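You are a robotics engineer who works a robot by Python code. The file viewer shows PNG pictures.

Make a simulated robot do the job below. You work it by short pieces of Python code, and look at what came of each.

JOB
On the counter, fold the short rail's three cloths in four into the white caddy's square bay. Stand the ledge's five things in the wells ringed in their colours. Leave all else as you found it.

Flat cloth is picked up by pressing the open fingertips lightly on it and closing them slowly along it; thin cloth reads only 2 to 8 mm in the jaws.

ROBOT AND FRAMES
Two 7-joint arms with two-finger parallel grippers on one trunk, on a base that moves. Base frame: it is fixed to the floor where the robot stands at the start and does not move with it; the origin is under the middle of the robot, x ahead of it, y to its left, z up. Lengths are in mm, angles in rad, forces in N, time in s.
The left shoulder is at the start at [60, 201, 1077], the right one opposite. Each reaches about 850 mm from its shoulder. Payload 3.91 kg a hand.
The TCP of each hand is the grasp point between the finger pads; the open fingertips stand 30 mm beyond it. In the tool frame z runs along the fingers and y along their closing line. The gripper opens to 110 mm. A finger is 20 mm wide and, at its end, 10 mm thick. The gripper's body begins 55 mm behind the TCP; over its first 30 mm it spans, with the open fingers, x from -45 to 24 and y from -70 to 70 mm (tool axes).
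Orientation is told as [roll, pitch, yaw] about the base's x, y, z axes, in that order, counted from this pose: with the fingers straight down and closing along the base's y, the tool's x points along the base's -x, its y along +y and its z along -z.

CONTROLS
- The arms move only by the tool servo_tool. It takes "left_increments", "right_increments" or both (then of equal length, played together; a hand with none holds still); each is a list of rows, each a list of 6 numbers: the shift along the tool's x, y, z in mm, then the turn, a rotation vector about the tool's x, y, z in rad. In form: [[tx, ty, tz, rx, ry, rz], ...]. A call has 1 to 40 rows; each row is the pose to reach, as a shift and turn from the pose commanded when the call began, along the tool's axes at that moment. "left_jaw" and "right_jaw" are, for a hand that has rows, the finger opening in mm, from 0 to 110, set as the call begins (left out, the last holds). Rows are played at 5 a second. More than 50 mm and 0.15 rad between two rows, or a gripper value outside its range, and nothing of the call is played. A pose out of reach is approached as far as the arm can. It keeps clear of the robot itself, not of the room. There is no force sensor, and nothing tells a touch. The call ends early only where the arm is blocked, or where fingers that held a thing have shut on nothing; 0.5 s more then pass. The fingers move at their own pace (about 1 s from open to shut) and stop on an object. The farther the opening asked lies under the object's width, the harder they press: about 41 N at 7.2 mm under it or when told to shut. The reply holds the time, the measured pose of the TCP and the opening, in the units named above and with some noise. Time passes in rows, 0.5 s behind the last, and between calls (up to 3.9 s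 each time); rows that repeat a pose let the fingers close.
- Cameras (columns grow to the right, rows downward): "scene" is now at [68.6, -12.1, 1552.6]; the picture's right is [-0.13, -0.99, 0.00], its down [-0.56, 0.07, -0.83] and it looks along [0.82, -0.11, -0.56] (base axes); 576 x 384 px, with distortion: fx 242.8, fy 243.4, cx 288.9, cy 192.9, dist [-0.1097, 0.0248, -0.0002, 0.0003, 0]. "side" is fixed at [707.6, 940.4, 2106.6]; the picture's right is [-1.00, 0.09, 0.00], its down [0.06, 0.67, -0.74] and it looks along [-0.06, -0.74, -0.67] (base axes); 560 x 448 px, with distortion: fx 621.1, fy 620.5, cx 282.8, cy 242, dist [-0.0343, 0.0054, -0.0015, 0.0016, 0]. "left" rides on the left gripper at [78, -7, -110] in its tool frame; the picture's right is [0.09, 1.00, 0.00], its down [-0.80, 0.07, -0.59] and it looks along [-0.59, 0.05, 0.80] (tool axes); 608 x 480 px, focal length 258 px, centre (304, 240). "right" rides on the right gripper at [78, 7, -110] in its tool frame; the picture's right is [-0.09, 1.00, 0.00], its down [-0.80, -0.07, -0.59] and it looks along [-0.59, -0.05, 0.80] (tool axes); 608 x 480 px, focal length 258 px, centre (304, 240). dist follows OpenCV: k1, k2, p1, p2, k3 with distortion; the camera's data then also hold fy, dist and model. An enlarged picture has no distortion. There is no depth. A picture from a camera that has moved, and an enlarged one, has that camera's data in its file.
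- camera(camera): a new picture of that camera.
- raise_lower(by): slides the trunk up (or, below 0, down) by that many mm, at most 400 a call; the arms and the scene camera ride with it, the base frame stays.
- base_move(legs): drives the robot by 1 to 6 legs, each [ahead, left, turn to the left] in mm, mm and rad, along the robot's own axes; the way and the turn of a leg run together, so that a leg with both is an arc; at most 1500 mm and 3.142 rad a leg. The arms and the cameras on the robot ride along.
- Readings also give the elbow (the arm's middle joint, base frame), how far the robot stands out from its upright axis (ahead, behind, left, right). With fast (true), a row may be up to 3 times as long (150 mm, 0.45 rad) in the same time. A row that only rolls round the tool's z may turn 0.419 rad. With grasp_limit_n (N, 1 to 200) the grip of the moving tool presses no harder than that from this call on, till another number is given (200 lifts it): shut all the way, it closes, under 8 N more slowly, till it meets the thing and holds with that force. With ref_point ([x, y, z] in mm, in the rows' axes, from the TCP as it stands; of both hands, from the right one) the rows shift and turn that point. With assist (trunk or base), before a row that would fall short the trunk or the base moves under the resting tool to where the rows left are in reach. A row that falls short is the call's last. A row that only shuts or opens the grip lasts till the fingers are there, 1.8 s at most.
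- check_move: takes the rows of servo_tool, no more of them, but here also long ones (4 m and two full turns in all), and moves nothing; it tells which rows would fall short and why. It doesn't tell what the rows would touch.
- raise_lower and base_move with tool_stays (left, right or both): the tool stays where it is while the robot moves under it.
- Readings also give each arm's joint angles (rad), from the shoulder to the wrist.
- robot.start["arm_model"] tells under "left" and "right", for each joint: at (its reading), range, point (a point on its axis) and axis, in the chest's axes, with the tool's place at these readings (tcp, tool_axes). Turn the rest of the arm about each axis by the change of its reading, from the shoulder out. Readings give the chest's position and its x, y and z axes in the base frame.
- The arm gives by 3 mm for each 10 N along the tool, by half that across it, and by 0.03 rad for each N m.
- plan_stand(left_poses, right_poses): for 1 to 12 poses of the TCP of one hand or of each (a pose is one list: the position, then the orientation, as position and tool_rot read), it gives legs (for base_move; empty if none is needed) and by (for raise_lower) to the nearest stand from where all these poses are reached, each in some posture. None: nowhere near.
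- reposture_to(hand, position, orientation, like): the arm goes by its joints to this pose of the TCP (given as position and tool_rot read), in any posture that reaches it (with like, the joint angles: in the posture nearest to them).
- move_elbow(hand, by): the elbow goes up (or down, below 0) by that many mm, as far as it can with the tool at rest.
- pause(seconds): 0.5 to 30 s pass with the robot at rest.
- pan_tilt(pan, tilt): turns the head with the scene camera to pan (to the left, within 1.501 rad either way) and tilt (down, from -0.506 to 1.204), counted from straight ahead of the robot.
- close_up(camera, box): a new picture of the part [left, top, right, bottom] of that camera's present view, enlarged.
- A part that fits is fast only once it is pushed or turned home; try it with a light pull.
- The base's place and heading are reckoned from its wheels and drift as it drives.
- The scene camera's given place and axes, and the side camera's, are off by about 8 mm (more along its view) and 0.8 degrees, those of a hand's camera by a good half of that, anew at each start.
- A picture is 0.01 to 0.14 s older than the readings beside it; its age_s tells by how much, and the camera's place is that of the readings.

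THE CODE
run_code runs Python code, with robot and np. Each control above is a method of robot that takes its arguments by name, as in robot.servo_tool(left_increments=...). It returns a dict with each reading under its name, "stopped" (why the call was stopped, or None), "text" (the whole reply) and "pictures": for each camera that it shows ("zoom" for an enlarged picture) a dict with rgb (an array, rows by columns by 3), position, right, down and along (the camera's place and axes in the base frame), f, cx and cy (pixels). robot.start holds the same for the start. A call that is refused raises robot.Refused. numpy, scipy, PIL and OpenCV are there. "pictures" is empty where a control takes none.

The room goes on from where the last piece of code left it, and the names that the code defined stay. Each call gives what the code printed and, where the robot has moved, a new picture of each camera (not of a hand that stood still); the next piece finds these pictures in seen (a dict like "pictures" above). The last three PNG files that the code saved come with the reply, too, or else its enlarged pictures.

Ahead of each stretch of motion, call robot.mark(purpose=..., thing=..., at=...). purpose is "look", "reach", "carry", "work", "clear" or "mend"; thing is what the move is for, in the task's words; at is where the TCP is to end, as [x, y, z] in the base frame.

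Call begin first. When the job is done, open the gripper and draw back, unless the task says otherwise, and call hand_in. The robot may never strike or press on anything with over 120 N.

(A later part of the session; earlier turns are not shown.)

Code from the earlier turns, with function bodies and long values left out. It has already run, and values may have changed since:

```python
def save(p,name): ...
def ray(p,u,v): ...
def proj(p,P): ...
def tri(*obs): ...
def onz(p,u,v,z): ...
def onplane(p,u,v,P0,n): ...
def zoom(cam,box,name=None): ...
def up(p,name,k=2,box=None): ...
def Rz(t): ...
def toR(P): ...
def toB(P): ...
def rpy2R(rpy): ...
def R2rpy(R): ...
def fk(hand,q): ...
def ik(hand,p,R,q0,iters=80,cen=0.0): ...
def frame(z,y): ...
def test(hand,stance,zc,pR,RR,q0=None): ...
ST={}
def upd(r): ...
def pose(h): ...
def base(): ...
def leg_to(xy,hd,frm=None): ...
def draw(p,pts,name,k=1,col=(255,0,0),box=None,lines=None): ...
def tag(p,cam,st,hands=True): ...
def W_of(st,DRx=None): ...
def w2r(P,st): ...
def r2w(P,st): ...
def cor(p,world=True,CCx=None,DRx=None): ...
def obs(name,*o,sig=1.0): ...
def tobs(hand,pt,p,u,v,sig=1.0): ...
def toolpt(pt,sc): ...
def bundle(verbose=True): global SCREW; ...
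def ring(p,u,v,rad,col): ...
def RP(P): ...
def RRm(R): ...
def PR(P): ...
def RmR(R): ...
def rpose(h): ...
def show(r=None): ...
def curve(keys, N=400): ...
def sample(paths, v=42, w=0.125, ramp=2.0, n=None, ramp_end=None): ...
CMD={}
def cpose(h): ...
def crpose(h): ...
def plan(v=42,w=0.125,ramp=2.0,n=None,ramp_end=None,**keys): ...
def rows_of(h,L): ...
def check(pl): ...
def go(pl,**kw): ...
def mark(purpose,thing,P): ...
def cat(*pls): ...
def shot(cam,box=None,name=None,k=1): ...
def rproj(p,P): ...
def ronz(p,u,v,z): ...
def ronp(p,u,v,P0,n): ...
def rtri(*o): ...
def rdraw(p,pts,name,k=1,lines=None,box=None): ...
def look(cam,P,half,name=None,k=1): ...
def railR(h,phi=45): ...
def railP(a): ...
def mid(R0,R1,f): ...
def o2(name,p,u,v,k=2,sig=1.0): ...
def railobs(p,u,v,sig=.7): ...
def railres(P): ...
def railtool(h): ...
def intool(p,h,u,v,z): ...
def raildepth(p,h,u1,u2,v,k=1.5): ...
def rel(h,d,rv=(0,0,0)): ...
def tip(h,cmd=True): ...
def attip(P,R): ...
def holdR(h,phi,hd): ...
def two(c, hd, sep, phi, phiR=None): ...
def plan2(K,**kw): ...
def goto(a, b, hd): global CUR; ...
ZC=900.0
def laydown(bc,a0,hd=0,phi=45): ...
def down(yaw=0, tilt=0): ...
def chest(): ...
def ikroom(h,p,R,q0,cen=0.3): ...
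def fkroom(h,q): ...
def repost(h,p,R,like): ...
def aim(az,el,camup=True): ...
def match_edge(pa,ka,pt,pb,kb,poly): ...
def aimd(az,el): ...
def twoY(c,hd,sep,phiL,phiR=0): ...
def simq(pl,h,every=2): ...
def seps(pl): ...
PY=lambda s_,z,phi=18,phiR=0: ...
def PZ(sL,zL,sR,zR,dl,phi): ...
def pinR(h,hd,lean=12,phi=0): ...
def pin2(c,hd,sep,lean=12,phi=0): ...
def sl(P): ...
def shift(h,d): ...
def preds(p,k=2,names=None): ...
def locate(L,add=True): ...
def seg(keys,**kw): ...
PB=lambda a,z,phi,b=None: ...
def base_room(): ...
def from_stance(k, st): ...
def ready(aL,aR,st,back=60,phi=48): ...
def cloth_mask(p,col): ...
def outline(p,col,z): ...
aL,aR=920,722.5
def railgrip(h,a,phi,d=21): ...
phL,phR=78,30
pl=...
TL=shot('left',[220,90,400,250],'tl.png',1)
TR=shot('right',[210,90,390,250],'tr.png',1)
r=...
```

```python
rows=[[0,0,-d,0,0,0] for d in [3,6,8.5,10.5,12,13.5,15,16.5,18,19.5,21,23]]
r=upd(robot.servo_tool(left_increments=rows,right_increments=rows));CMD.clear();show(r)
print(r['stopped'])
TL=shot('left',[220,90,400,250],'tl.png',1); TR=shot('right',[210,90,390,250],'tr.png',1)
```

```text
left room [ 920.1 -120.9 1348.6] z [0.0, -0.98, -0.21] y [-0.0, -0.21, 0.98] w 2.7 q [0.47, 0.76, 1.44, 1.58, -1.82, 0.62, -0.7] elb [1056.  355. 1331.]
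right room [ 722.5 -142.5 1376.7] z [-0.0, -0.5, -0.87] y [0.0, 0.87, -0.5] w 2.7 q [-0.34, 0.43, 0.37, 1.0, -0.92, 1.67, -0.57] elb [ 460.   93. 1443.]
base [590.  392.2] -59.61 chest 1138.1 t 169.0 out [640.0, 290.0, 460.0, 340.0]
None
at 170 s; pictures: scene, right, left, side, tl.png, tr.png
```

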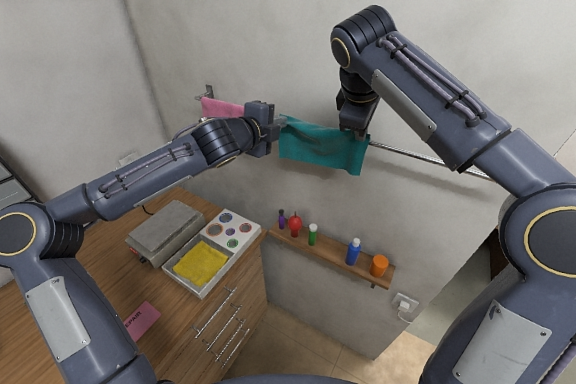

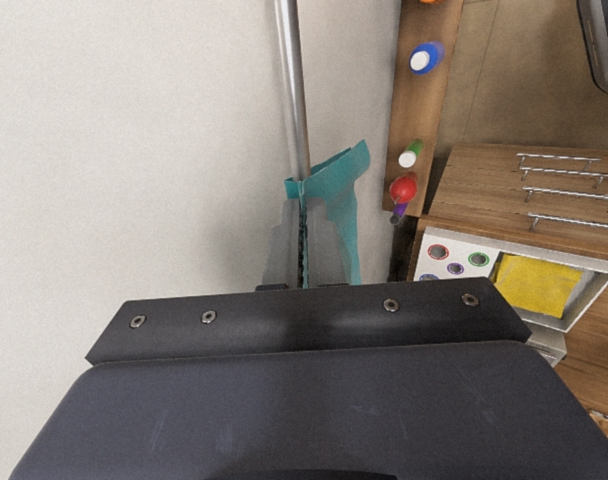

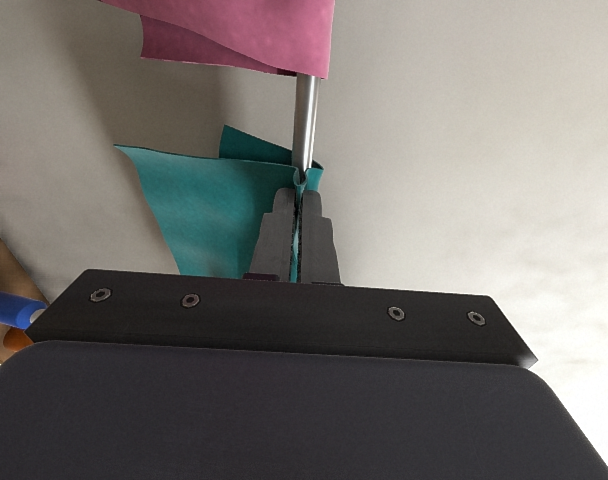

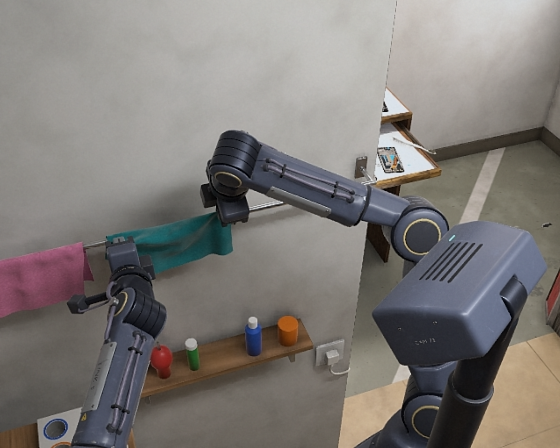

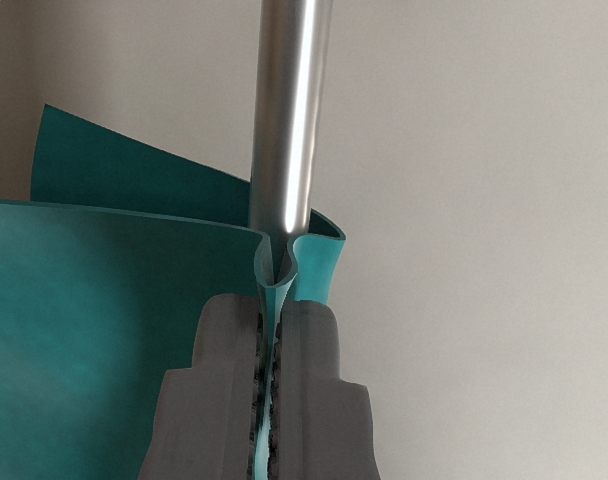

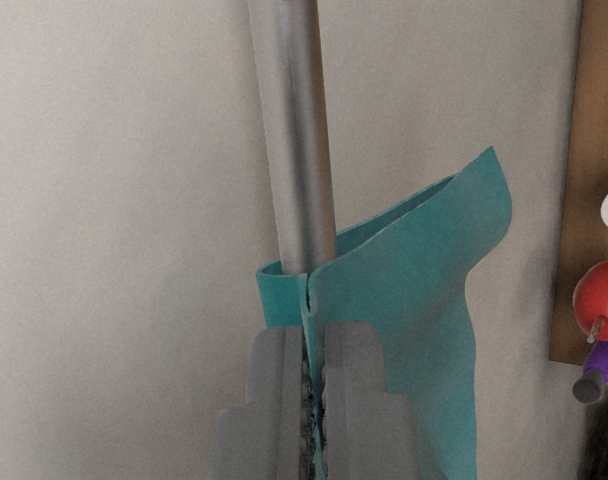

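```python
tl,tr=tip('left',True),tip('right',True);print(tl,tr,np.linalg.norm(tl-tr))
SEP=196.5
STC=(598,325,0)
def fs2(K,st): return tuple(from_stance(k,st) for k in K)
carry=fs2(two([1090,470,1135],25,SEP,42),STC)
print(carry[0][0],carry[1][0])
K=[two([821,-118,1392],-90,SEP,62,38),two([821,-45,1425],-88,SEP,52,42),two([850,10,1340],-70,SEP,46,44),carry]
pl=plan2(K,v=36,ramp=3)
print(len(pl['left']));simq(pl,'left',2);simq(pl,'right',2)
print(check(pl))
```

```text
[ 920.2 -150.3 1342.4] [ 722.5 -157.6 1350.7] 197.94186624989214
[1003.2  133.4 1157.3] [ 891.6  -28.3 1157.3]
17
left ([0.5, 0.8, 1.4, 1.6, -1.8, 0.6, -0.8], [1055.0, 354.0, 1334.0], 0)
left ([0.4, 0.7, 1.5, 1.4, -1.4, 0.9, -1.0], [1039.0, 358.0, 1354.0], 0)
left ([0.4, 0.6, 1.5, 1.2, -1.2, 1.2, -1.2], [1017.0, 371.0, 1381.0], 0)
left ([0.6, 0.4, 1.7, 1.4, -1.1, 1.3, -1.0], [1008.0, 429.0, 1399.0], 0)
left ([0.9, 0.3, 1.8, 1.7, -1.1, 1.2, -0.8], [996.0, 477.0, 1406.0], 0)
left ([1.1, 0.3, 1.9, 1.9, -1.2, 1.2, -0.6], [988.0, 500.0, 1408.0], 0)
left ([1.2, 0.3, 1.8, 2.0, -1.3, 1.1, -0.3], [975.0, 508.0, 1415.0], 0)
left ([1.1, 0.2, 1.6, 2.1, -1.3, 1.0, -0.1], [951.0, 500.0, 1431.0], 0)
left ([1.0, 0.2, 1.4, 2.2, -1.4, 1.0, 0.0], [959.0, 492.0, 1428.0], 0)
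right ([-0.3, 0.4, 0.4, 1.0, -0.9, 1.7, -0.6], [461.0, 92.0, 1443.0], 0)
right ([-0.4, 0.4, 0.4, 1.1, -1.0, 1.7, -0.5], [452.0, 108.0, 1451.0], 0)
right ([-0.6, 0.3, 0.4, 1.1, -1.1, 1.8, -0.4], [441.0, 130.0, 1459.0], 0)
right ([-0.6, 0.2, 0.5, 1.3, -1.0, 1.6, -0.4], [414.0, 143.0, 1461.0], 0)
right ([-0.5, 0.2, 0.5, 1.6, -1.0, 1.4, -0.4], [405.0, 142.0, 1460.0], 0)
right ([-0.4, 0.3, 0.5, 1.7, -1.0, 1.1, -0.5], [418.0, 129.0, 1458.0], 0)
right ([-0.4, 0.4, 0.4, 1.7, -1.1, 0.9, -0.5], [445.0, 106.0, 1450.0], 0)
right ([-0.3, 0.5, 0.4, 1.8, -1.1, 0.7, -0.6], [477.0, 78.0, 1435.0], 0)
right ([-0.3, 0.6, 0.4, 1.7, -1.2, 0.6, -0.6], [490.0, 67.0, 1427.0], 0)
17 rows: every row is in reach
{'stopped': None, 'text': 'every row is in reach', 'every row is in reach': '', 'pictures': {}}
at 170 s; pictures: scene, side
```

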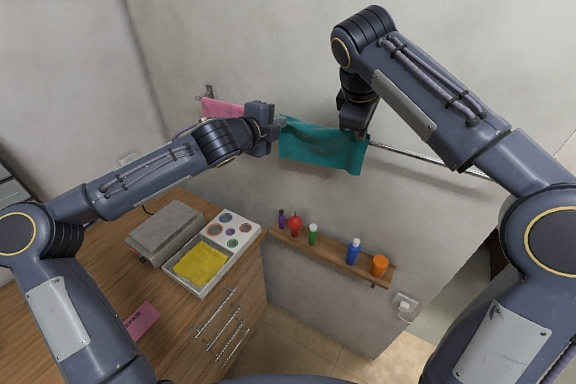

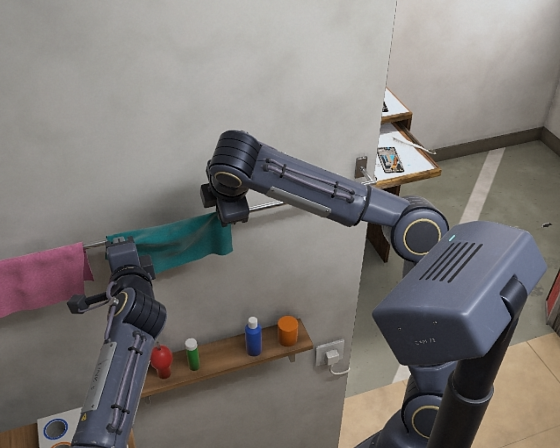

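```python
def chain(Ks,q0=None,st=None,names=None,verbose=True,n=6):
    # Ks: list of (leftpose,rightpose) in the room, meant for stance st
    out={}
    for i,h in enumerate(('left','right')):
        q=np.array(ST[h+'_joint angles']) if q0 is None else np.array(q0[h])
        prev=None;rows=[]
        for j,K in enumerate(Ks):
            k=K[i] if st is None else from_stance(K[i],st)
            steps=[k] if prev is None else [(prev[0]+(k[0]-prev[0])*f,mid(prev[1],k[1],f)) for f in np.linspace(0,1,n+1)[1:]]
            m2=9;m6=9;me=0
            for p,R in steps:
                q,ep,er,P=ikroom(h,p,R,q,cen=0);m2=min(m2,q[1]);m6=min(m6,abs(q[5]));me=max(me,ep)
            prev=k
            E=P[3]
            if st is not None:
                b=base_room();Rr=Rz(np.radians(st[2]-b[2]));E=np.r_[st[:2],0]+Rr@(E-np.r_[b[:2],0])
            if verbose: print(h,j if names is None else names[j],np.round(q,2).tolist(),'min q2 %.2f |q6| %.2f err %.0f'%(m2,m6,me),E.round().tolist())
        out[h]=q
    return out
q1=chain([(crpose('left'),crpose('right'))]+K,verbose=False)
hd=55;f=Rz(np.radians(hd))@np.array([1.,0,0]);c=np.array([1112,557,900.])
Pl=lambda d,z:two(c+f*d+[0,0,z],hd,SEP,45)
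cc=c+40*f
Ks=[two([1090,470,1135],25,SEP,42),Pl(125,190),Pl(150,130),Pl(0,15),Pl(-32,47),Pl(-30,100),pin2(cc+[0,0,110],10,150,13),pin2(cc+[0,0,60],-35,80,13),pin2(cc+[0,0,1],-35,80,13),pin2(cc+[0,0,130],-35,80,13),pin2([965,101,1085],0,80,13,-3),pin2([1130,101,940],0,80,13,-15)]
q2=chain(Ks,q1,STC)
```

```text
left 0 [0.98, 0.24, 1.46, 2.17, -1.39, 1.07, 0.02] min q2 0.24 |q6| 1.07 err 0 [703.0, 700.0, 1424.0]
left 1 [0.84, 0.51, 1.05, 1.92, -1.69, 1.29, 0.27] min q2 0.27 |q6| 1.10 err 0 [768.0, 742.0, 1372.0]
left 2 [0.84, 0.66, 0.95, 1.91, -1.86, 1.25, 0.35] min q2 0.54 |q6| 1.25 err 0 [795.0, 762.0, 1337.0]
left 3 [0.58, 1.01, 0.78, 2.23, -2.07, 1.6, 0.96] min q2 0.69 |q6| 1.30 err 0 [897.0, 734.0, 1254.0]
left 4 [0.51, 0.96, 0.87, 2.28, -1.93, 1.68, 1.0] min q2 0.96 |q6| 1.62 err 0 [900.0, 718.0, 1273.0]
left 5 [0.53, 0.81, 1.01, 2.28, -1.78, 1.67, 0.89] min q2 0.81 |q6| 1.67 err 0 [868.0, 722.0, 1315.0]
left 6 [0.97, 0.97, 1.31, 1.37, -1.06, 1.47, -1.11] min q2 0.69 |q6| 1.16 err 0 [815.0, 808.0, 1238.0]
left 7 [0.72, 1.18, 1.24, 1.12, -1.19, 1.64, -1.85] min q2 1.01 |q6| 1.50 err 0 [892.0, 764.0, 1187.0]
left 8 [0.75, 1.27, 1.2, 1.13, -1.25, 1.55, -1.86] min q2 1.20 |q6| 1.55 err 0 [894.0, 766.0, 1157.0]
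left 9 [0.67, 1.09, 1.29, 1.06, -1.13, 1.76, -1.86] min q2 1.09 |q6| 1.58 err 0 [892.0, 755.0, 1221.0]
left 10 [-0.25, 1.12, 1.15, 1.43, -1.0, 1.39, -0.07] min q2 1.02 |q6| 1.39 err 0 [954.0, 505.0, 1302.0]
left 11 [-0.31, 1.59, 1.04, 0.55, -1.01, 1.55, -0.71] min q2 1.19 |q6| 1.39 err 0 [980.0, 425.0, 1169.0]
right 0 [-0.32, 0.55, 0.42, 1.74, -1.15, 0.62, -0.62] min q2 0.55 |q6| 0.62 err 0 [827.0, 75.0, 1428.0]
right 1 [-0.43, 1.4, 0.8, 0.54, -0.94, 0.84, -1.73] min q2 0.67 |q6| 0.61 err 0 [961.0, 234.0, 1240.0]
right 2 [-0.49, 1.57, 0.83, 0.33, -0.92, 0.82, -1.84] min q2 1.42 |q6| 0.82 err 0 [958.0, 272.0, 1191.0]
right 3 [-0.22, 1.23, 0.36, 1.37, -1.23, 0.15, -1.16] min q2 1.23 |q6| 0.15 err 0 [970.0, 149.0, 1268.0]
right 4 [-0.21, 1.09, 0.34, 1.51, -1.23, 0.13, -1.13] min q2 1.09 |q6| 0.13 err 0 [953.0, 128.0, 1306.0]
right 5 [-0.13, 1.03, 0.52, 1.51, -1.14, 0.3, -1.26] min q2 1.03 |q6| 0.16 err 0 [947.0, 100.0, 1314.0]
right 6 [-0.45, 1.33, 0.56, 0.69, -0.64, 1.35, -0.91] min q2 1.05 |q6| 0.48 err 0 [955.0, 228.0, 1264.0]
right 7 [-0.59, 1.29, 0.34, 0.95, -0.64, 1.02, 0.08] min q2 1.28 |q6| 1.02 err 0 [929.0, 260.0, 1288.0]
right 8 [-0.57, 1.38, 0.31, 0.97, -0.67, 0.91, 0.09] min q2 1.30 |q6| 0.91 err 0 [938.0, 269.0, 1260.0]
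right 9 [-0.62, 1.21, 0.37, 0.88, -0.61, 1.17, 0.05] min q2 1.21 |q6| 0.95 err 0 [917.0, 255.0, 1313.0]
right 10 [0.7, 0.13, 0.6, 1.89, -0.22, 1.18, -1.56] min q2 0.13 |q6| 0.98 err 0 [694.0, -20.0, 1443.0]
right 11 [0.43, 0.95, 0.47, 1.17, -0.52, 1.38, -1.41] min q2 0.29 |q6| 1.18 err 0 [909.0, -52.0, 1284.0]
at 170 s; pictures: none, as the robot has not moved
```

```python
print([j['range'] for j in robot.start['arm_model']['left']['joints']] if 'joints' in robot.start['arm_model']['left'] else robot.start['arm_model']['left'])
def chain_m(Ks,q0,st,n=4):
    res={}
    for i,h in enumerate(('left','right')):
        q=np.array(q0[h]);prev=None;Q=[];me=0
        for K in Ks:
            k=from_stance(K[i],st)
            steps=[k] if prev is None else [(prev[0]+(k[0]-prev[0])*f,mid(prev[1],k[1],f)) for f in np.linspace(0,1,n+1)[1:]]
            for p,R in steps:
                q,ep,er,P=ikroom(h,p,R,q,cen=0);Q.append(q);me=max(me,ep)
            prev=k
        Q=np.array(Q);res[h[0]]=(round(Q[:,1].min(),2),round(Q[:,3].min(),2),round(abs(Q[:,5]).min(),2),round(abs(Q[:,6]).max(),2),round(me))
    return res
def mkchain(cc,hd,phi,phiR,carry):
    f=Rz(np.radians(hd))@np.array([1.,0,0]);cc=np.array([cc[0],cc[1],900.]);c=cc-40*f
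    Pl=lambda d,z:two(c+f*d+[0,0,z],hd,SEP,phi,phiR)
    return [carry,Pl(125,190),Pl(150,130),Pl(0,15),Pl(-32,47),Pl(-30,100),pin2(cc+[0,0,110],hd-45,150,13),pin2(cc+[0,0,60],hd-90,80,13),pin2(cc+[0,0,1],hd-90,80,13),pin2(cc+[0,0,130],hd-90,80,13),pin2([968,101,1055],0,80,13,-5),pin2([1130,101,940],0,80,13,-15)]
for st in((598,325,0),(598,345,0),(610,330,0)):
  for hd,phiR in((55,45),(55,36),(48,45),(48,38),(42,42)):
    print(st,hd,phiR,chain_m(mkchain((1130,565),hd,45,phiR,two([1090,470,1135],25,SEP,42)),q1,st))
```

```text
{'at': [-0.1391, 0.49026, -0.03595, 1.69018, -0.38799, 1.03393, 0.31922], 'range': [[-2.25147, 2.25147], [-1.46608, 2.05949], [-2.56563, 2.56563], [0.03491, 2.6529], [-2.86234, 2.86234], [-2.00713, 2.00713], [-3.00197, 3.00197]], 'point': [[58.6, 145.9, -150.8], [58.4, 201.0, 0.4], [105.6, 225.5, 86.8], [215.6, 282.5, 288.3], [297.2, 255.6, 237.4], [470.5, 198.4, 129.3], [470.7, 198.4, 59.3]], 'axis': [[-0.0014, 0.3426, 0.9395], [0.1391, 0.9304, -0.3391], [-0.4651, -0.2409, -0.8519], [0.1076, 0.9397, -0.3245], [-0.817, 0.2696, 0.5097], [0.3139, 0.9495, 0.001], [-0.0023, -0.0003, 1.0]], 'slides': [False, False, False, False, False, False, False], 'tcp': [471.0, 198.4, -75.7], 'tool_axes': [[-1.0, 0.0, -0.0023], [0.0, 1.0, 0.0003], [0.0023, 0.0003, -1.0]]}
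(598, 325, 0) 55 45 {'l': (np.float64(0.24), np.float64(0.54), np.float64(1.07), np.float64(1.79), 0), 'r': (np.float64(0.22), np.float64(0.57), np.float64(0.09), np.float64(1.74), 0)}
(598, 325, 0) 55 36 {'l': (np.float64(0.24), np.float64(0.54), np.float64(1.07), np.float64(1.79), 0), 'r': (np.float64(0.22), np.float64(0.05), np.float64(0.42), np.float64(1.98), 30)}
(598, 325, 0) 48 45 {'l': (np.float64(0.24), np.float64(0.54), np.float64(1.07), np.float64(1.92), 0), 'r': (np.float64(0.22), np.float64(0.71), np.float64(0.03), np.float64(1.52), 0)}
(598, 325, 0) 48 38 {'l': (np.float64(0.24), np.float64(0.54), np.float64(1.07), np.float64(1.92), 0), 'r': (np.float64(0.22), np.float64(0.46), np.float64(0.25), np.float64(1.63), 0)}
(598, 325, 0) 42 42 {'l': (np.float64(0.24), np.float64(0.54), np.float64(1.05), np.float64(2.03), 0), 'r': (np.float64(0.21), np.float64(0.72), np.float64(0.16), np.float64(1.55), 0)}
(598, 345, 0) 55 45 {'l': (np.float64(0.29), np.float64(0.4), np.float64(1.15), np.float64(1.74), 0), 'r': (np.float64(0.22), np.float64(0.68), np.float64(0.08), np.float64(1.72), 0)}
(598, 345, 0) 55 36 {'l': (np.float64(0.29), np.float64(0.4), np.float64(1.15), np.float64(1.74), 0), 'r': (np.float64(0.22), np.float64(0.33), np.float64(0.41), np.float64(1.86), 0)}
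(598, 345, 0) 48 45 {'l': (np.float64(0.29), np.float64(0.4), np.float64(1.15), np.float64(1.87), 0), 'r': (np.float64(0.22), np.float64(0.8), np.float64(0.06), np.float64(1.58), 0)}
(598, 345, 0) 48 38 {'l': (np.float64(0.29), np.float64(0.4), np.float64(1.15), np.float64(1.87), 0), 'r': (np.float64(0.21), np.float64(0.59), np.float64(0.22), np.float64(1.6), 0)}
(598, 345, 0) 42 42 {'l': (np.float64(0.29), np.float64(0.4), np.float64(1.08), np.float64(1.98), 0), 'r': (np.float64(0.21), np.float64(0.81), np.float64(0.14), np.float64(1.61), 0)}
(610, 330, 0) 55 45 {'l': (np.float64(0.19), np.float64(0.62), np.float64(1.04), np.float64(1.75), 0), 'r': (np.float64(0.19), np.float64(0.7), np.float64(0.0), np.float64(1.66), 0)}
(610, 330, 0) 55 36 {'l': (np.float64(0.19), np.float64(0.62), np.float64(1.04), np.float64(1.75), 0), 'r': (np.float64(0.18), np.float64(0.36), np.float64(0.39), np.float64(1.81), 0)}
(610, 330, 0) 48 45 {'l': (np.float64(0.19), np.float64(0.62), np.float64(1.04), np.float64(1.88), 0), 'r': (np.float64(0.18), np.float64(0.81), np.float64(0.02), np.float64(1.57), 0)}
(610, 330, 0) 48 38 {'l': (np.float64(0.19), np.float64(0.62), np.float64(1.04), np.float64(1.88), 0), 'r': (np.float64(0.18), np.float64(0.61), np.float64(0.2), np.float64(1.58), 0)}
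(610, 330, 0) 42 42 {'l': (np.float64(0.19), np.float64(0.62), np.float64(1.04), np.float64(1.99), 0), 'r': (np.float64(0.17), np.float64(0.82), np.float64(0.11), np.float64(1.6), 0)}
at 170 s; pictures: none, as the robot has not moved
```

```python
STC=(600,338,0)
carry=fs2(two([1115,480,1130],25,SEP,43),STC)
print(carry[0][0],carry[1][0])
K=[two([821,-118,1392],-90,SEP,62,38),two([824,-48,1420],-88,SEP,52,42),two([865,0,1330],-68,SEP,46,44),carry]
pl=plan2(K,v=36,ramp=3)
simq(pl,'left',3)
mark('carry','teal cloth',carry[0][0])
r=go(pl,grasp_limit_n=15)
```

```text
[1012.   112.3 1151.9] [ 900.4  -49.5 1151.9]
left ([0.5, 0.8, 1.4, 1.6, -1.8, 0.6, -0.8], [1055.0, 354.0, 1334.0], 0)
left ([0.4, 0.6, 1.5, 1.3, -1.3, 1.1, -1.2], [1027.0, 358.0, 1368.0], 0)
left ([0.6, 0.4, 1.6, 1.4, -1.1, 1.3, -1.0], [1010.0, 428.0, 1397.0], 0)
left ([0.9, 0.3, 1.8, 1.8, -1.2, 1.2, -0.7], [991.0, 485.0, 1409.0], 0)
left ([1.0, 0.2, 1.6, 2.0, -1.3, 1.1, -0.3], [969.0, 494.0, 1422.0], 0)
left ([0.8, 0.3, 1.3, 2.1, -1.5, 1.1, 0.0], [985.0, 471.0, 1415.0], 0)
left ([0.8, 0.3, 1.3, 2.1, -1.5, 1.1, 0.1], [988.0, 469.0, 1413.0], 0)
left err tool [-0.7  0.  -0.2] rot [0.003, -0.003, -0.0]
right err tool [-0.8 -0.7 -0.6] rot [-0.005, 0.001, 0.001]
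at 175 s; pictures: scene, right, left, side
```

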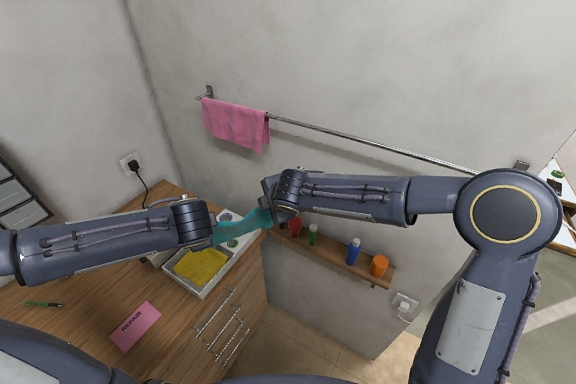

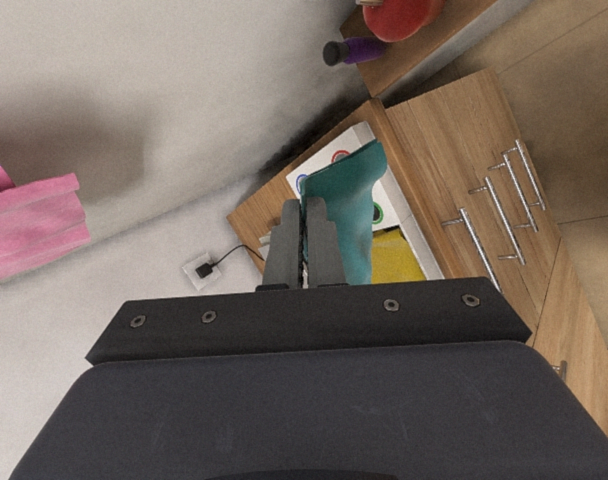

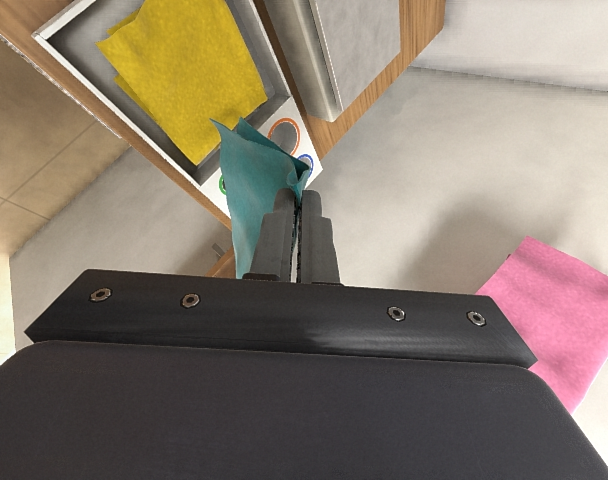

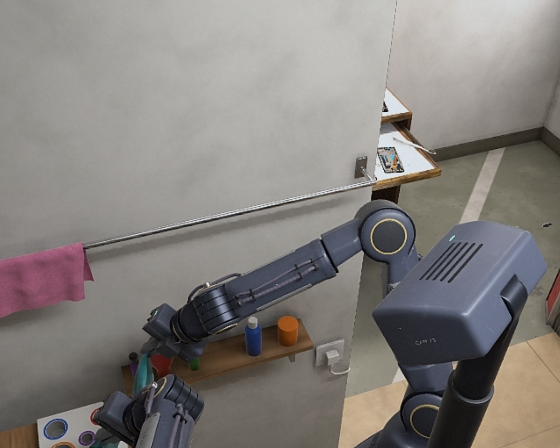

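```python
PK1=shot('scene',[190,85,290,160],'pk1.png',1); LG1=shot('scene',[265,195,345,255],'lg1.png',2); LG2=shot('scene',[330,228,405,292],'lg2.png',2)
PK2=shot('side',[0,230,110,325]); PK3=shot('right',[0,150,130,290]); LG3=shot('right',[300,0,460,100]); WL1=shot('left',[200,90,340,210])
```

```text
at 175 s; pictures: pk1.png, lg1.png, lg2.png
```

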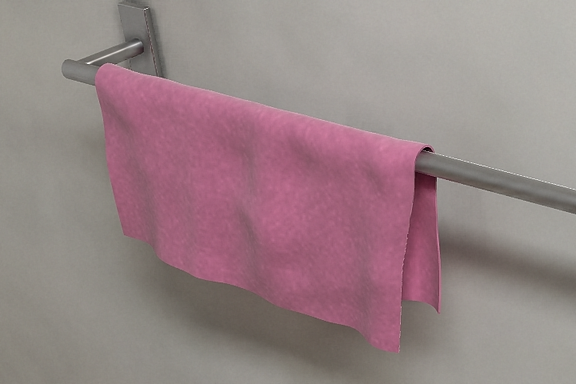

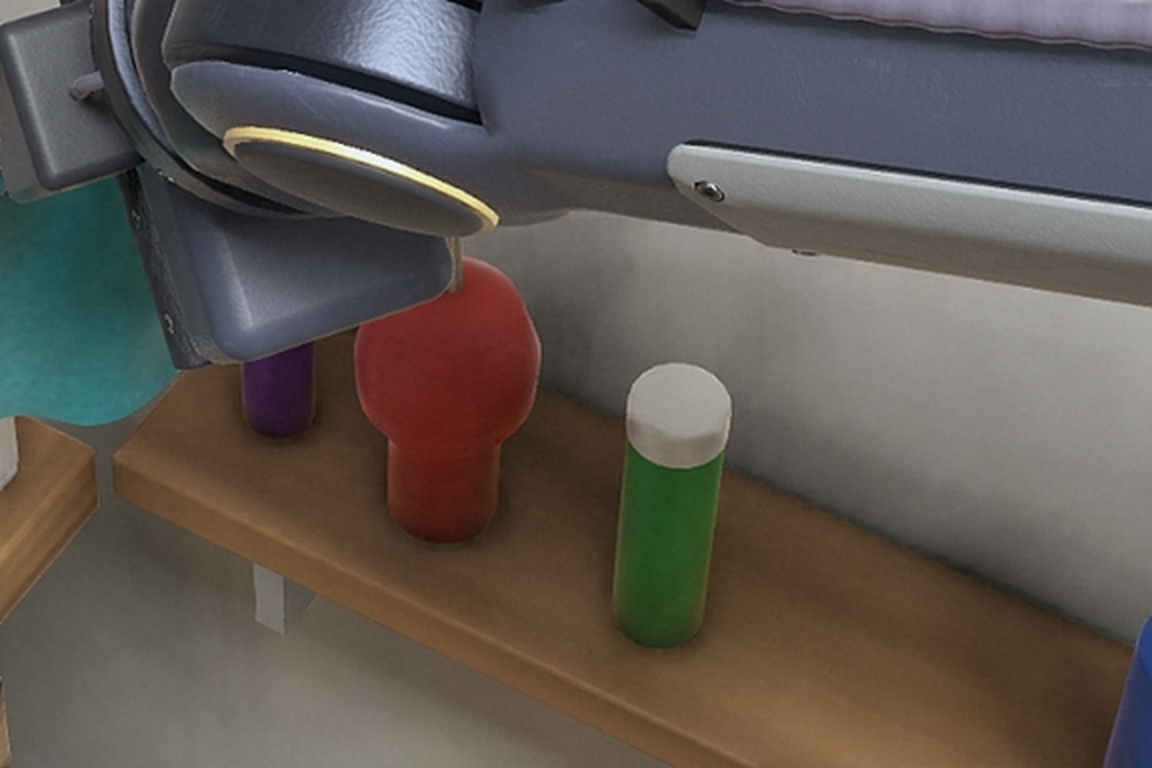

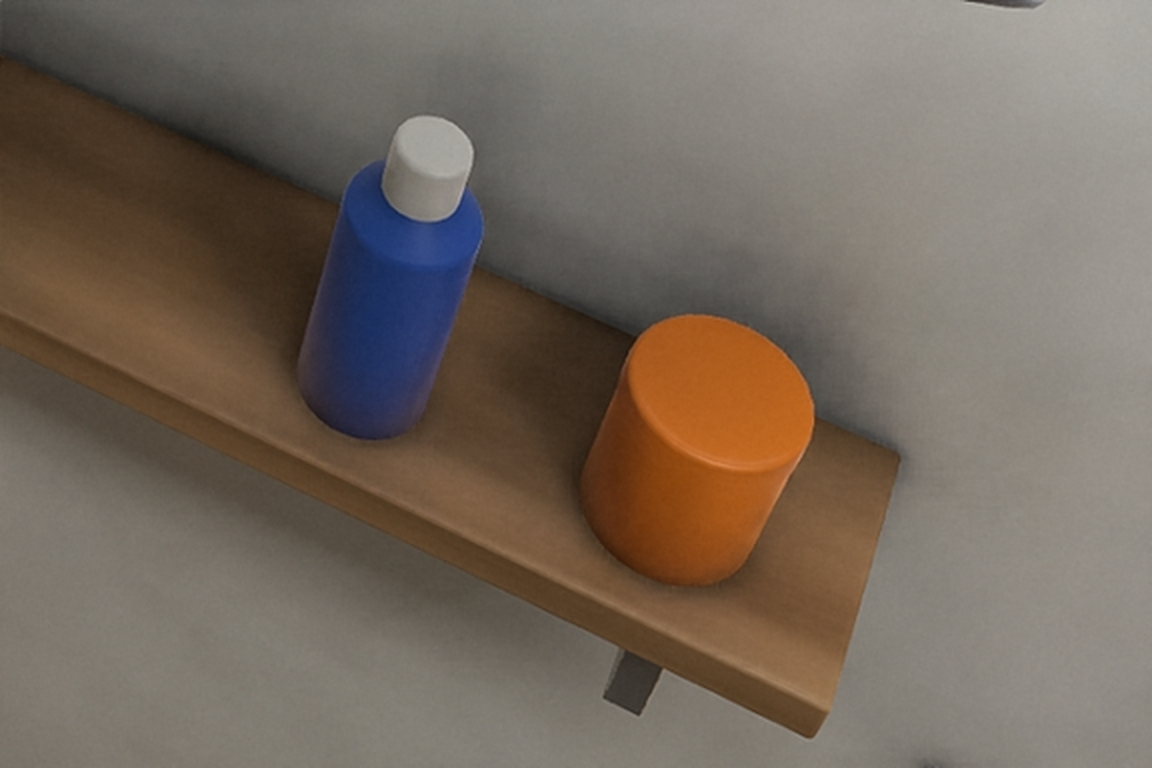

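```python
mark('carry','teal cloth',two([1115,480,1130],25,SEP,43)[0][0])
r=goto(*STC)
E0=shot('scene',None,'e0.png',2); FLf=shot('left',None,'fl.png',1); FRf=shot('right',None,'fr.png',1)
print(preds(E0,2)); print(preds(FLf,1)); print(preds(FRf,1))
```

```text
leg [37.28, -44.013, 1.04]
left room [1048.5  567.6 1152.4] z [0.61, 0.3, -0.73] y [0.66, 0.32, 0.68] w 2.4 q [0.82, 0.35, 1.34, 2.13, -1.49, 1.15, 0.06] elb [ 729.  729. 1408.]
right room [1134.3  392.6 1152.9] z [0.61, 0.3, -0.74] y [-0.66, -0.32, -0.68] w 2.7 q [-0.28, 0.59, 0.43, 1.7, -1.18, 0.61, -0.64] elb [ 844.   92. 1420.]
base [596.1 333.5] 1.18 chest 1138.8 t 177.9 out [570.0, 290.0, 470.0, 320.0]
{'cFM': [760, 487], 'cFR': [839, 486], 'cNM': [787, 579], 'cNR': [878, 577], 'cNRb': [868, 587], 'green_top': [997, 696], 'ledge_farfront': [883, 601], 'pink_back_near': [1048, 450], 'pink_front_near': [1008, 450], 'purple_top': [949, 593], 'rail_far': [950, 250], 'red_ball': [957, 642], 'red_tip': [982, 626], 'teal_front_far': [1044, 502], 'w_blue': [825, 503], 'w_green': [799, 557], 'w_orange': [789, 506], 'w_purple': [812, 534], 'w_red': [845, 553], 'calc_blue': [434, 409], 'calc_red': [422, 385], 'card_FL': [533, 507], 'card_NL': [529, 547], 'pen_end': [501, 382], 'pen_tip': [527, 422], 'card_FR': [607, 509], 'card_NR': [608, 549]}
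{'cFM': [150, 432], 'cFR': [135, 477], 'w_blue': [118, 478], 'w_orange': [122, 458], 'calc_blue': [339, 147], 'calc_red': [366, 138], 'card_FL': [187, 245], 'card_NL': [127, 243], 'pen_end': [334, 211], 'pen_tip': [287, 234], 'card_FR': [165, 313], 'card_NR': [107, 323]}
{'calc_blue': [274, 178], 'calc_red': [249, 175], 'card_FL': [440, 142], 'card_NL': [499, 181], 'pen_end': [250, 91], 'pen_tip': [309, 82]}
at 179 s; pictures: scene, right, left, side, e0.png, fl.png, fr.png
```

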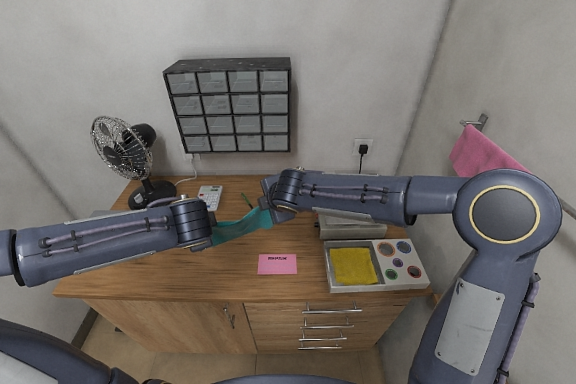

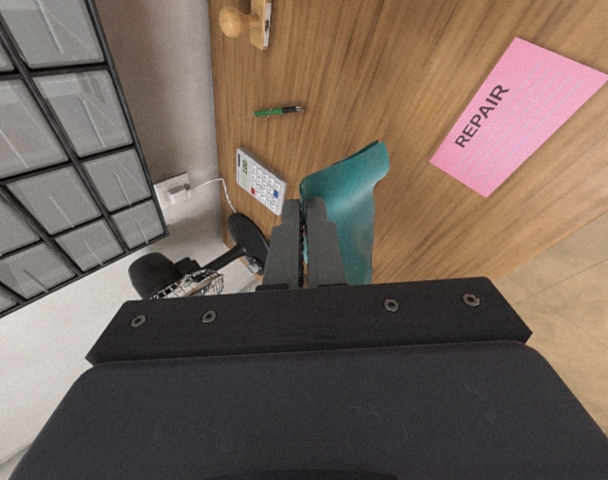

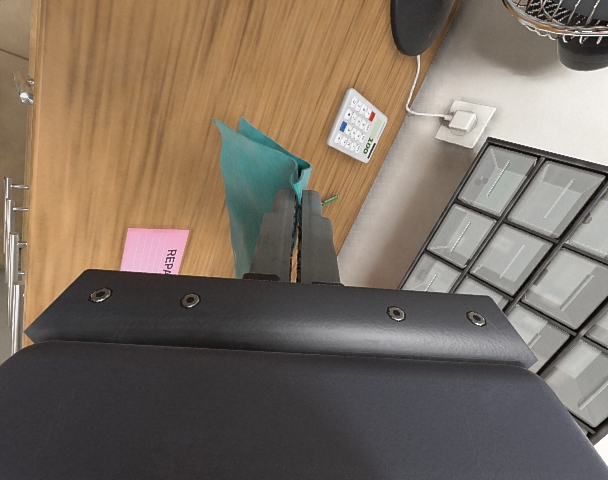

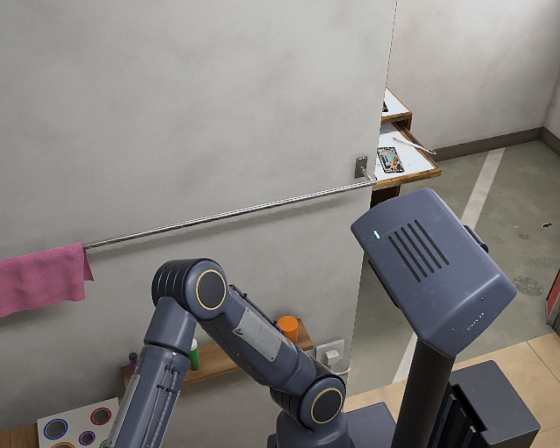

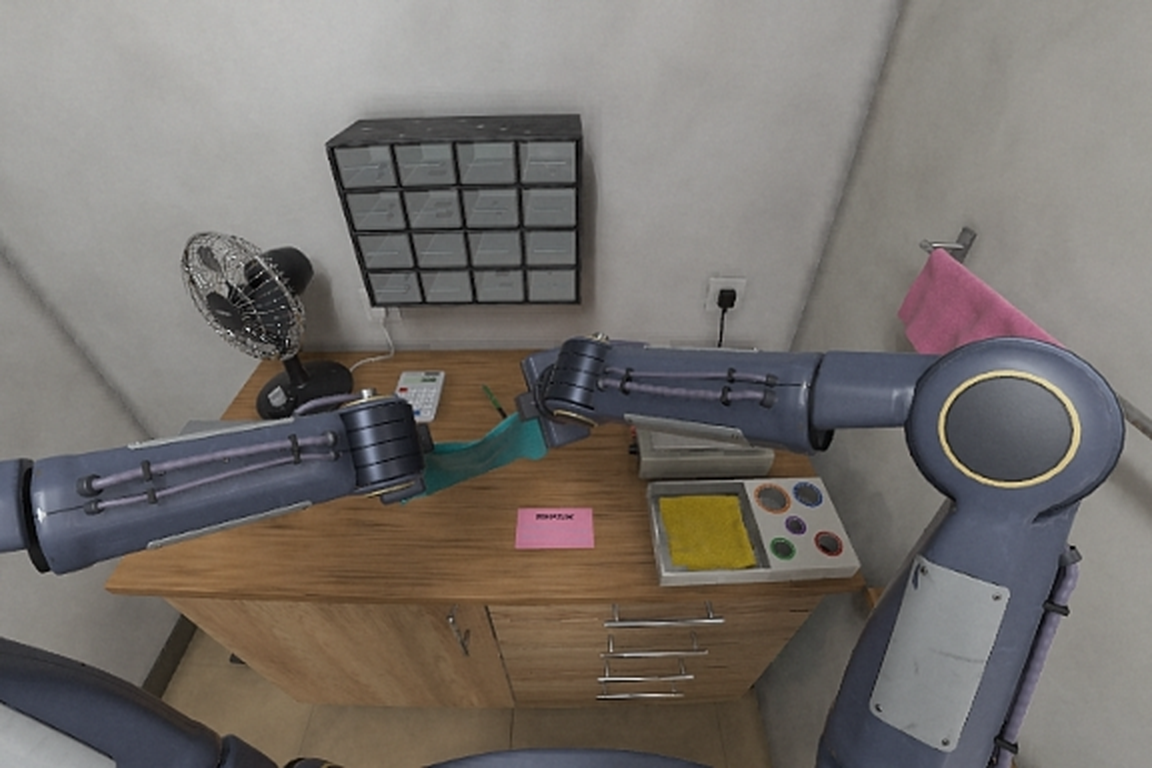

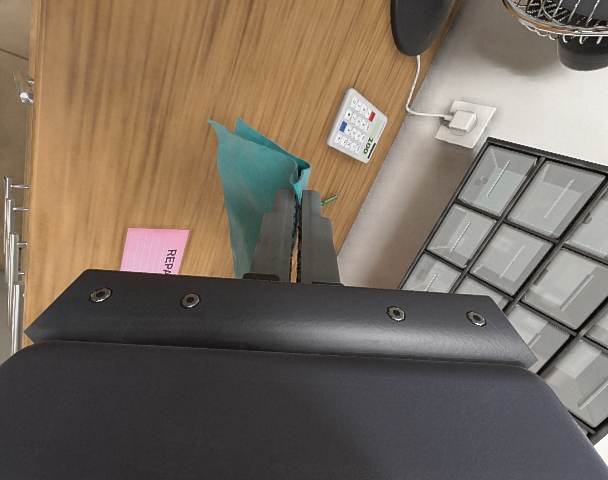

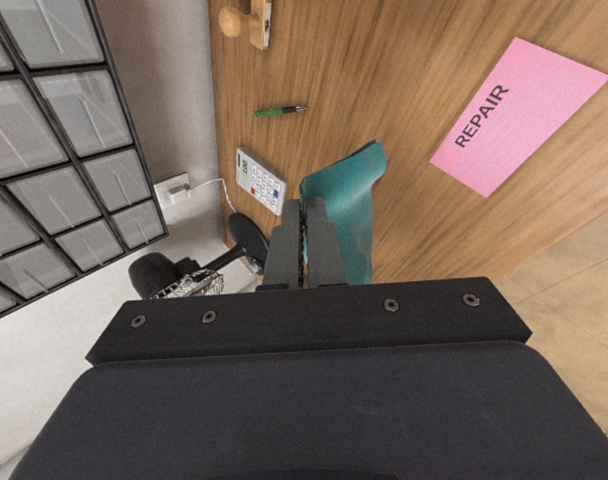

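```python
L=[('w_blue',E0,807,494,2),('w_red',E0,828,544,2),('w_orange',E0,772,498,2),('w_purple',E0,795,525,2),('w_green',E0,783,548,2),('cFR',E0,820,478,2),('cNR',E0,860,567,2),
('card_FL',E0,518,508,2),('card_NL',E0,515,548,2),('card_FR',E0,592,508,2),('card_NR',E0,594,548,2),('calc_red',E0,404,390,2),
('card_FL',FLf,190,229,1),('card_NL',FLf,128,228,1),('calc_blue',FLf,343,127,1),('calc_red',FLf,372,117,1),('pen_end',FLf,339,196,1),
('card_FL',FRf,429,161,1),('card_NL',FRf,487,198,1),('card_FR',FRf,516,37,1),('calc_blue',FRf,276,194,1),('calc_red',FRf,253,191,1),('pen_end',FRf,254,113,1),('pen_tip',FRf,307,108,1)]
locate(L);print(base_room())
CMD.clear()
print(tip('left',True),tip('right',True))
def laydown2(cc,hd,ph0=47,ph1=39):
    f=Rz(np.radians(hd))@np.array([1.,0,0]);c=np.array([cc[0],cc[1],ZC])-40*f
    P=lambda d,z,ph:two(c+f*d+[0,0,z],hd,SEP,ph)
    p1=plan2([P(122,190,ph0),P(150,130,ph0),P(128,108,ph0)],v=30,ramp=2,ramp_end=0.01)
    keys=[P(128,108,ph0),P(100,80,ph0-2),P(50,34,ph1+2),P(18,16,ph1),P(0,15,ph1)]
    p2=sample({'left':curve([k[0] for k in keys]),'right':curve([k[1] for k in keys])},v=20,ramp=0.01,ramp_end=3)
    return cat(p1,p2)
HD=50;CCn=(1132,570)
pl=laydown2(CCn,HD);print(len(pl['left']));simq(pl,'left',3);simq(pl,'right',2);check(pl)
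```

```text
shift [ 0.2 -2.8] -2.36 res mm [2.3 1.  1.3 2.1 1.5 1.4 2.  1.1 0.2 0.1 0.3 2.  1.6 0.9 1.2 0.9 1.2 0.4 1.8 0.3 1.5 1.8 5.2 3.4]
[595.6 330.8  -1.2]
[1075.9  554.1 1130.4] [1154.3  375.7 1130.8]
22
left ([0.8, 0.4, 1.3, 2.1, -1.5, 1.2, 0.1], [747.0, 722.0, 1406.0], 0)
left ([0.8, 0.4, 1.2, 2.1, -1.6, 1.2, 0.2], [755.0, 729.0, 1398.0], 0)
left ([0.8, 0.5, 1.1, 2.0, -1.7, 1.2, 0.3], [771.0, 740.0, 1383.0], 0)
left ([0.8, 0.6, 1.0, 2.0, -1.8, 1.3, 0.3], [795.0, 757.0, 1355.0], 0)
left ([0.8, 0.7, 0.9, 2.1, -2.0, 1.3, 0.5], [826.0, 766.0, 1321.0], 0)
left ([0.7, 0.8, 0.9, 2.1, -2.0, 1.4, 0.6], [849.0, 765.0, 1298.0], 0)
left ([0.7, 0.9, 0.8, 2.2, -2.0, 1.4, 0.8], [875.0, 759.0, 1272.0], 0)
left ([0.6, 1.0, 0.8, 2.3, -2.0, 1.5, 0.9], [890.0, 749.0, 1264.0], 0)
right ([-0.3, 0.6, 0.4, 1.7, -1.2, 0.6, -0.7], [840.0, 82.0, 1417.0], 0)
right ([-0.3, 0.7, 0.5, 1.5, -1.2, 0.6, -0.8], [873.0, 101.0, 1395.0], 0)
right ([-0.3, 0.9, 0.5, 1.4, -1.1, 0.6, -0.9], [908.0, 124.0, 1362.0], 0)
right ([-0.3, 1.1, 0.6, 1.2, -1.1, 0.6, -1.2], [939.0, 151.0, 1319.0], 0)
right ([-0.3, 1.3, 0.7, 0.9, -1.1, 0.7, -1.4], [961.0, 187.0, 1269.0], 0)
right ([-0.3, 1.4, 0.7, 0.8, -1.0, 0.6, -1.5], [969.0, 210.0, 1230.0], 0)
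right ([-0.3, 1.4, 0.6, 0.9, -1.1, 0.5, -1.4], [972.0, 188.0, 1236.0], 0)
right ([-0.3, 1.3, 0.6, 1.1, -1.1, 0.5, -1.3], [972.0, 173.0, 1244.0], 0)
right ([-0.2, 1.3, 0.5, 1.2, -1.2, 0.4, -1.2], [970.0, 162.0, 1252.0], 0)
right ([-0.2, 1.2, 0.4, 1.3, -1.2, 0.4, -1.2], [967.0, 152.0, 1264.0], 0)
right ([-0.2, 1.2, 0.4, 1.4, -1.3, 0.3, -1.1], [961.0, 146.0, 1279.0], 0)
right ([-0.2, 1.2, 0.4, 1.4, -1.3, 0.3, -1.1], [960.0, 145.0, 1281.0], 0)
22 rows: every row is in reach
at 180 s; pictures: scene, side
```

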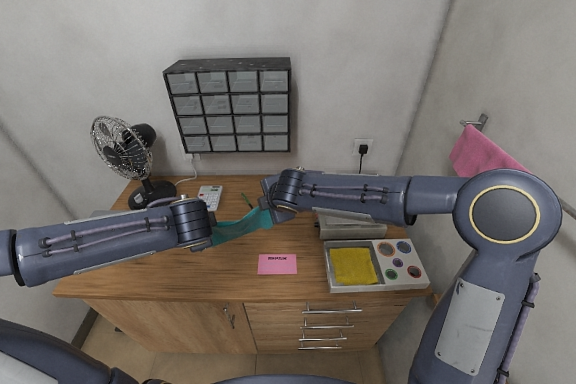

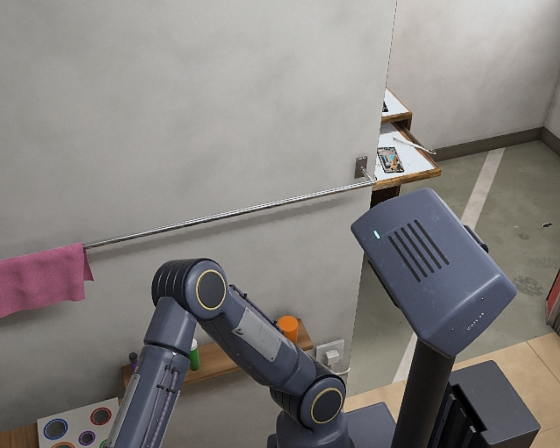

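```python
mark('work','teal cloth',pl['left'][-1][0])
r=go(pl)
print(tip('left',False),tip('right',False))
```

```text
left err tool [-0.2 -0.1  0.2] rot [-0.001, -0.002, 0.002]
right err tool [ 0.6 -0.7  0.2] rot [-0.004, -0.002, -0.003]
[1031.2  602.4  914.8] [1182.3  476.3  915.2]
at 184 s; pictures: scene, right, left, side
```

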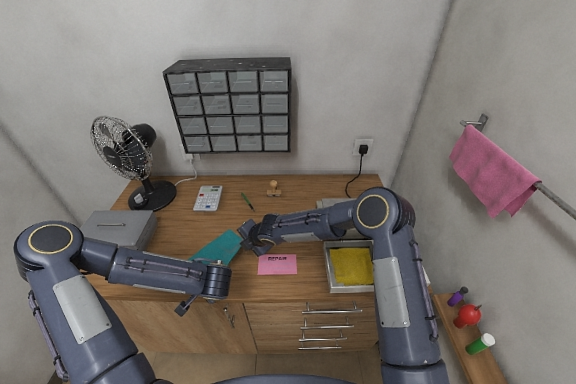

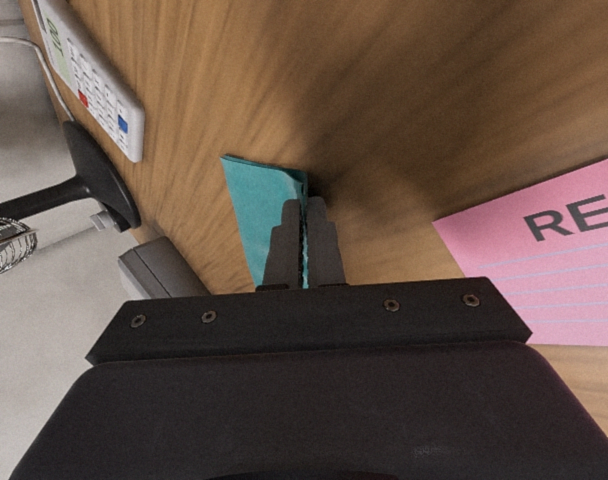

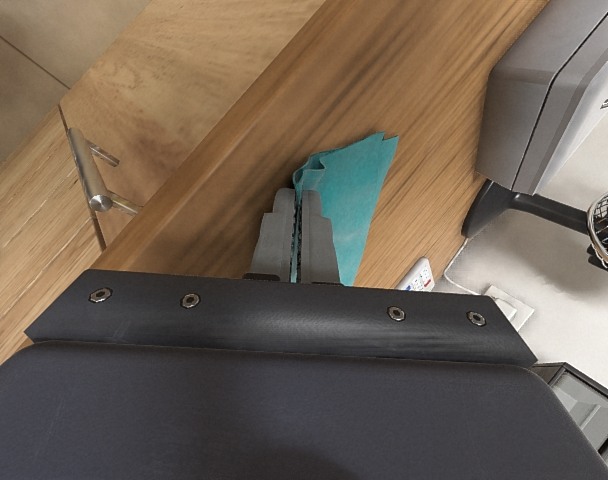

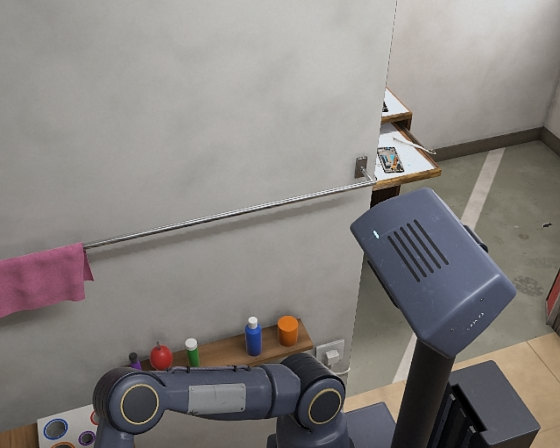

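```python
TL=shot('left',[260,110,420,240],'tl.png',1); TR=shot('right',[200,130,350,250],'tr.png',1); TS=shot('scene',[175,215,275,285],'ts.png',1)
```

```text
at 184 s; pictures: tl.png, tr.png, ts.png
```

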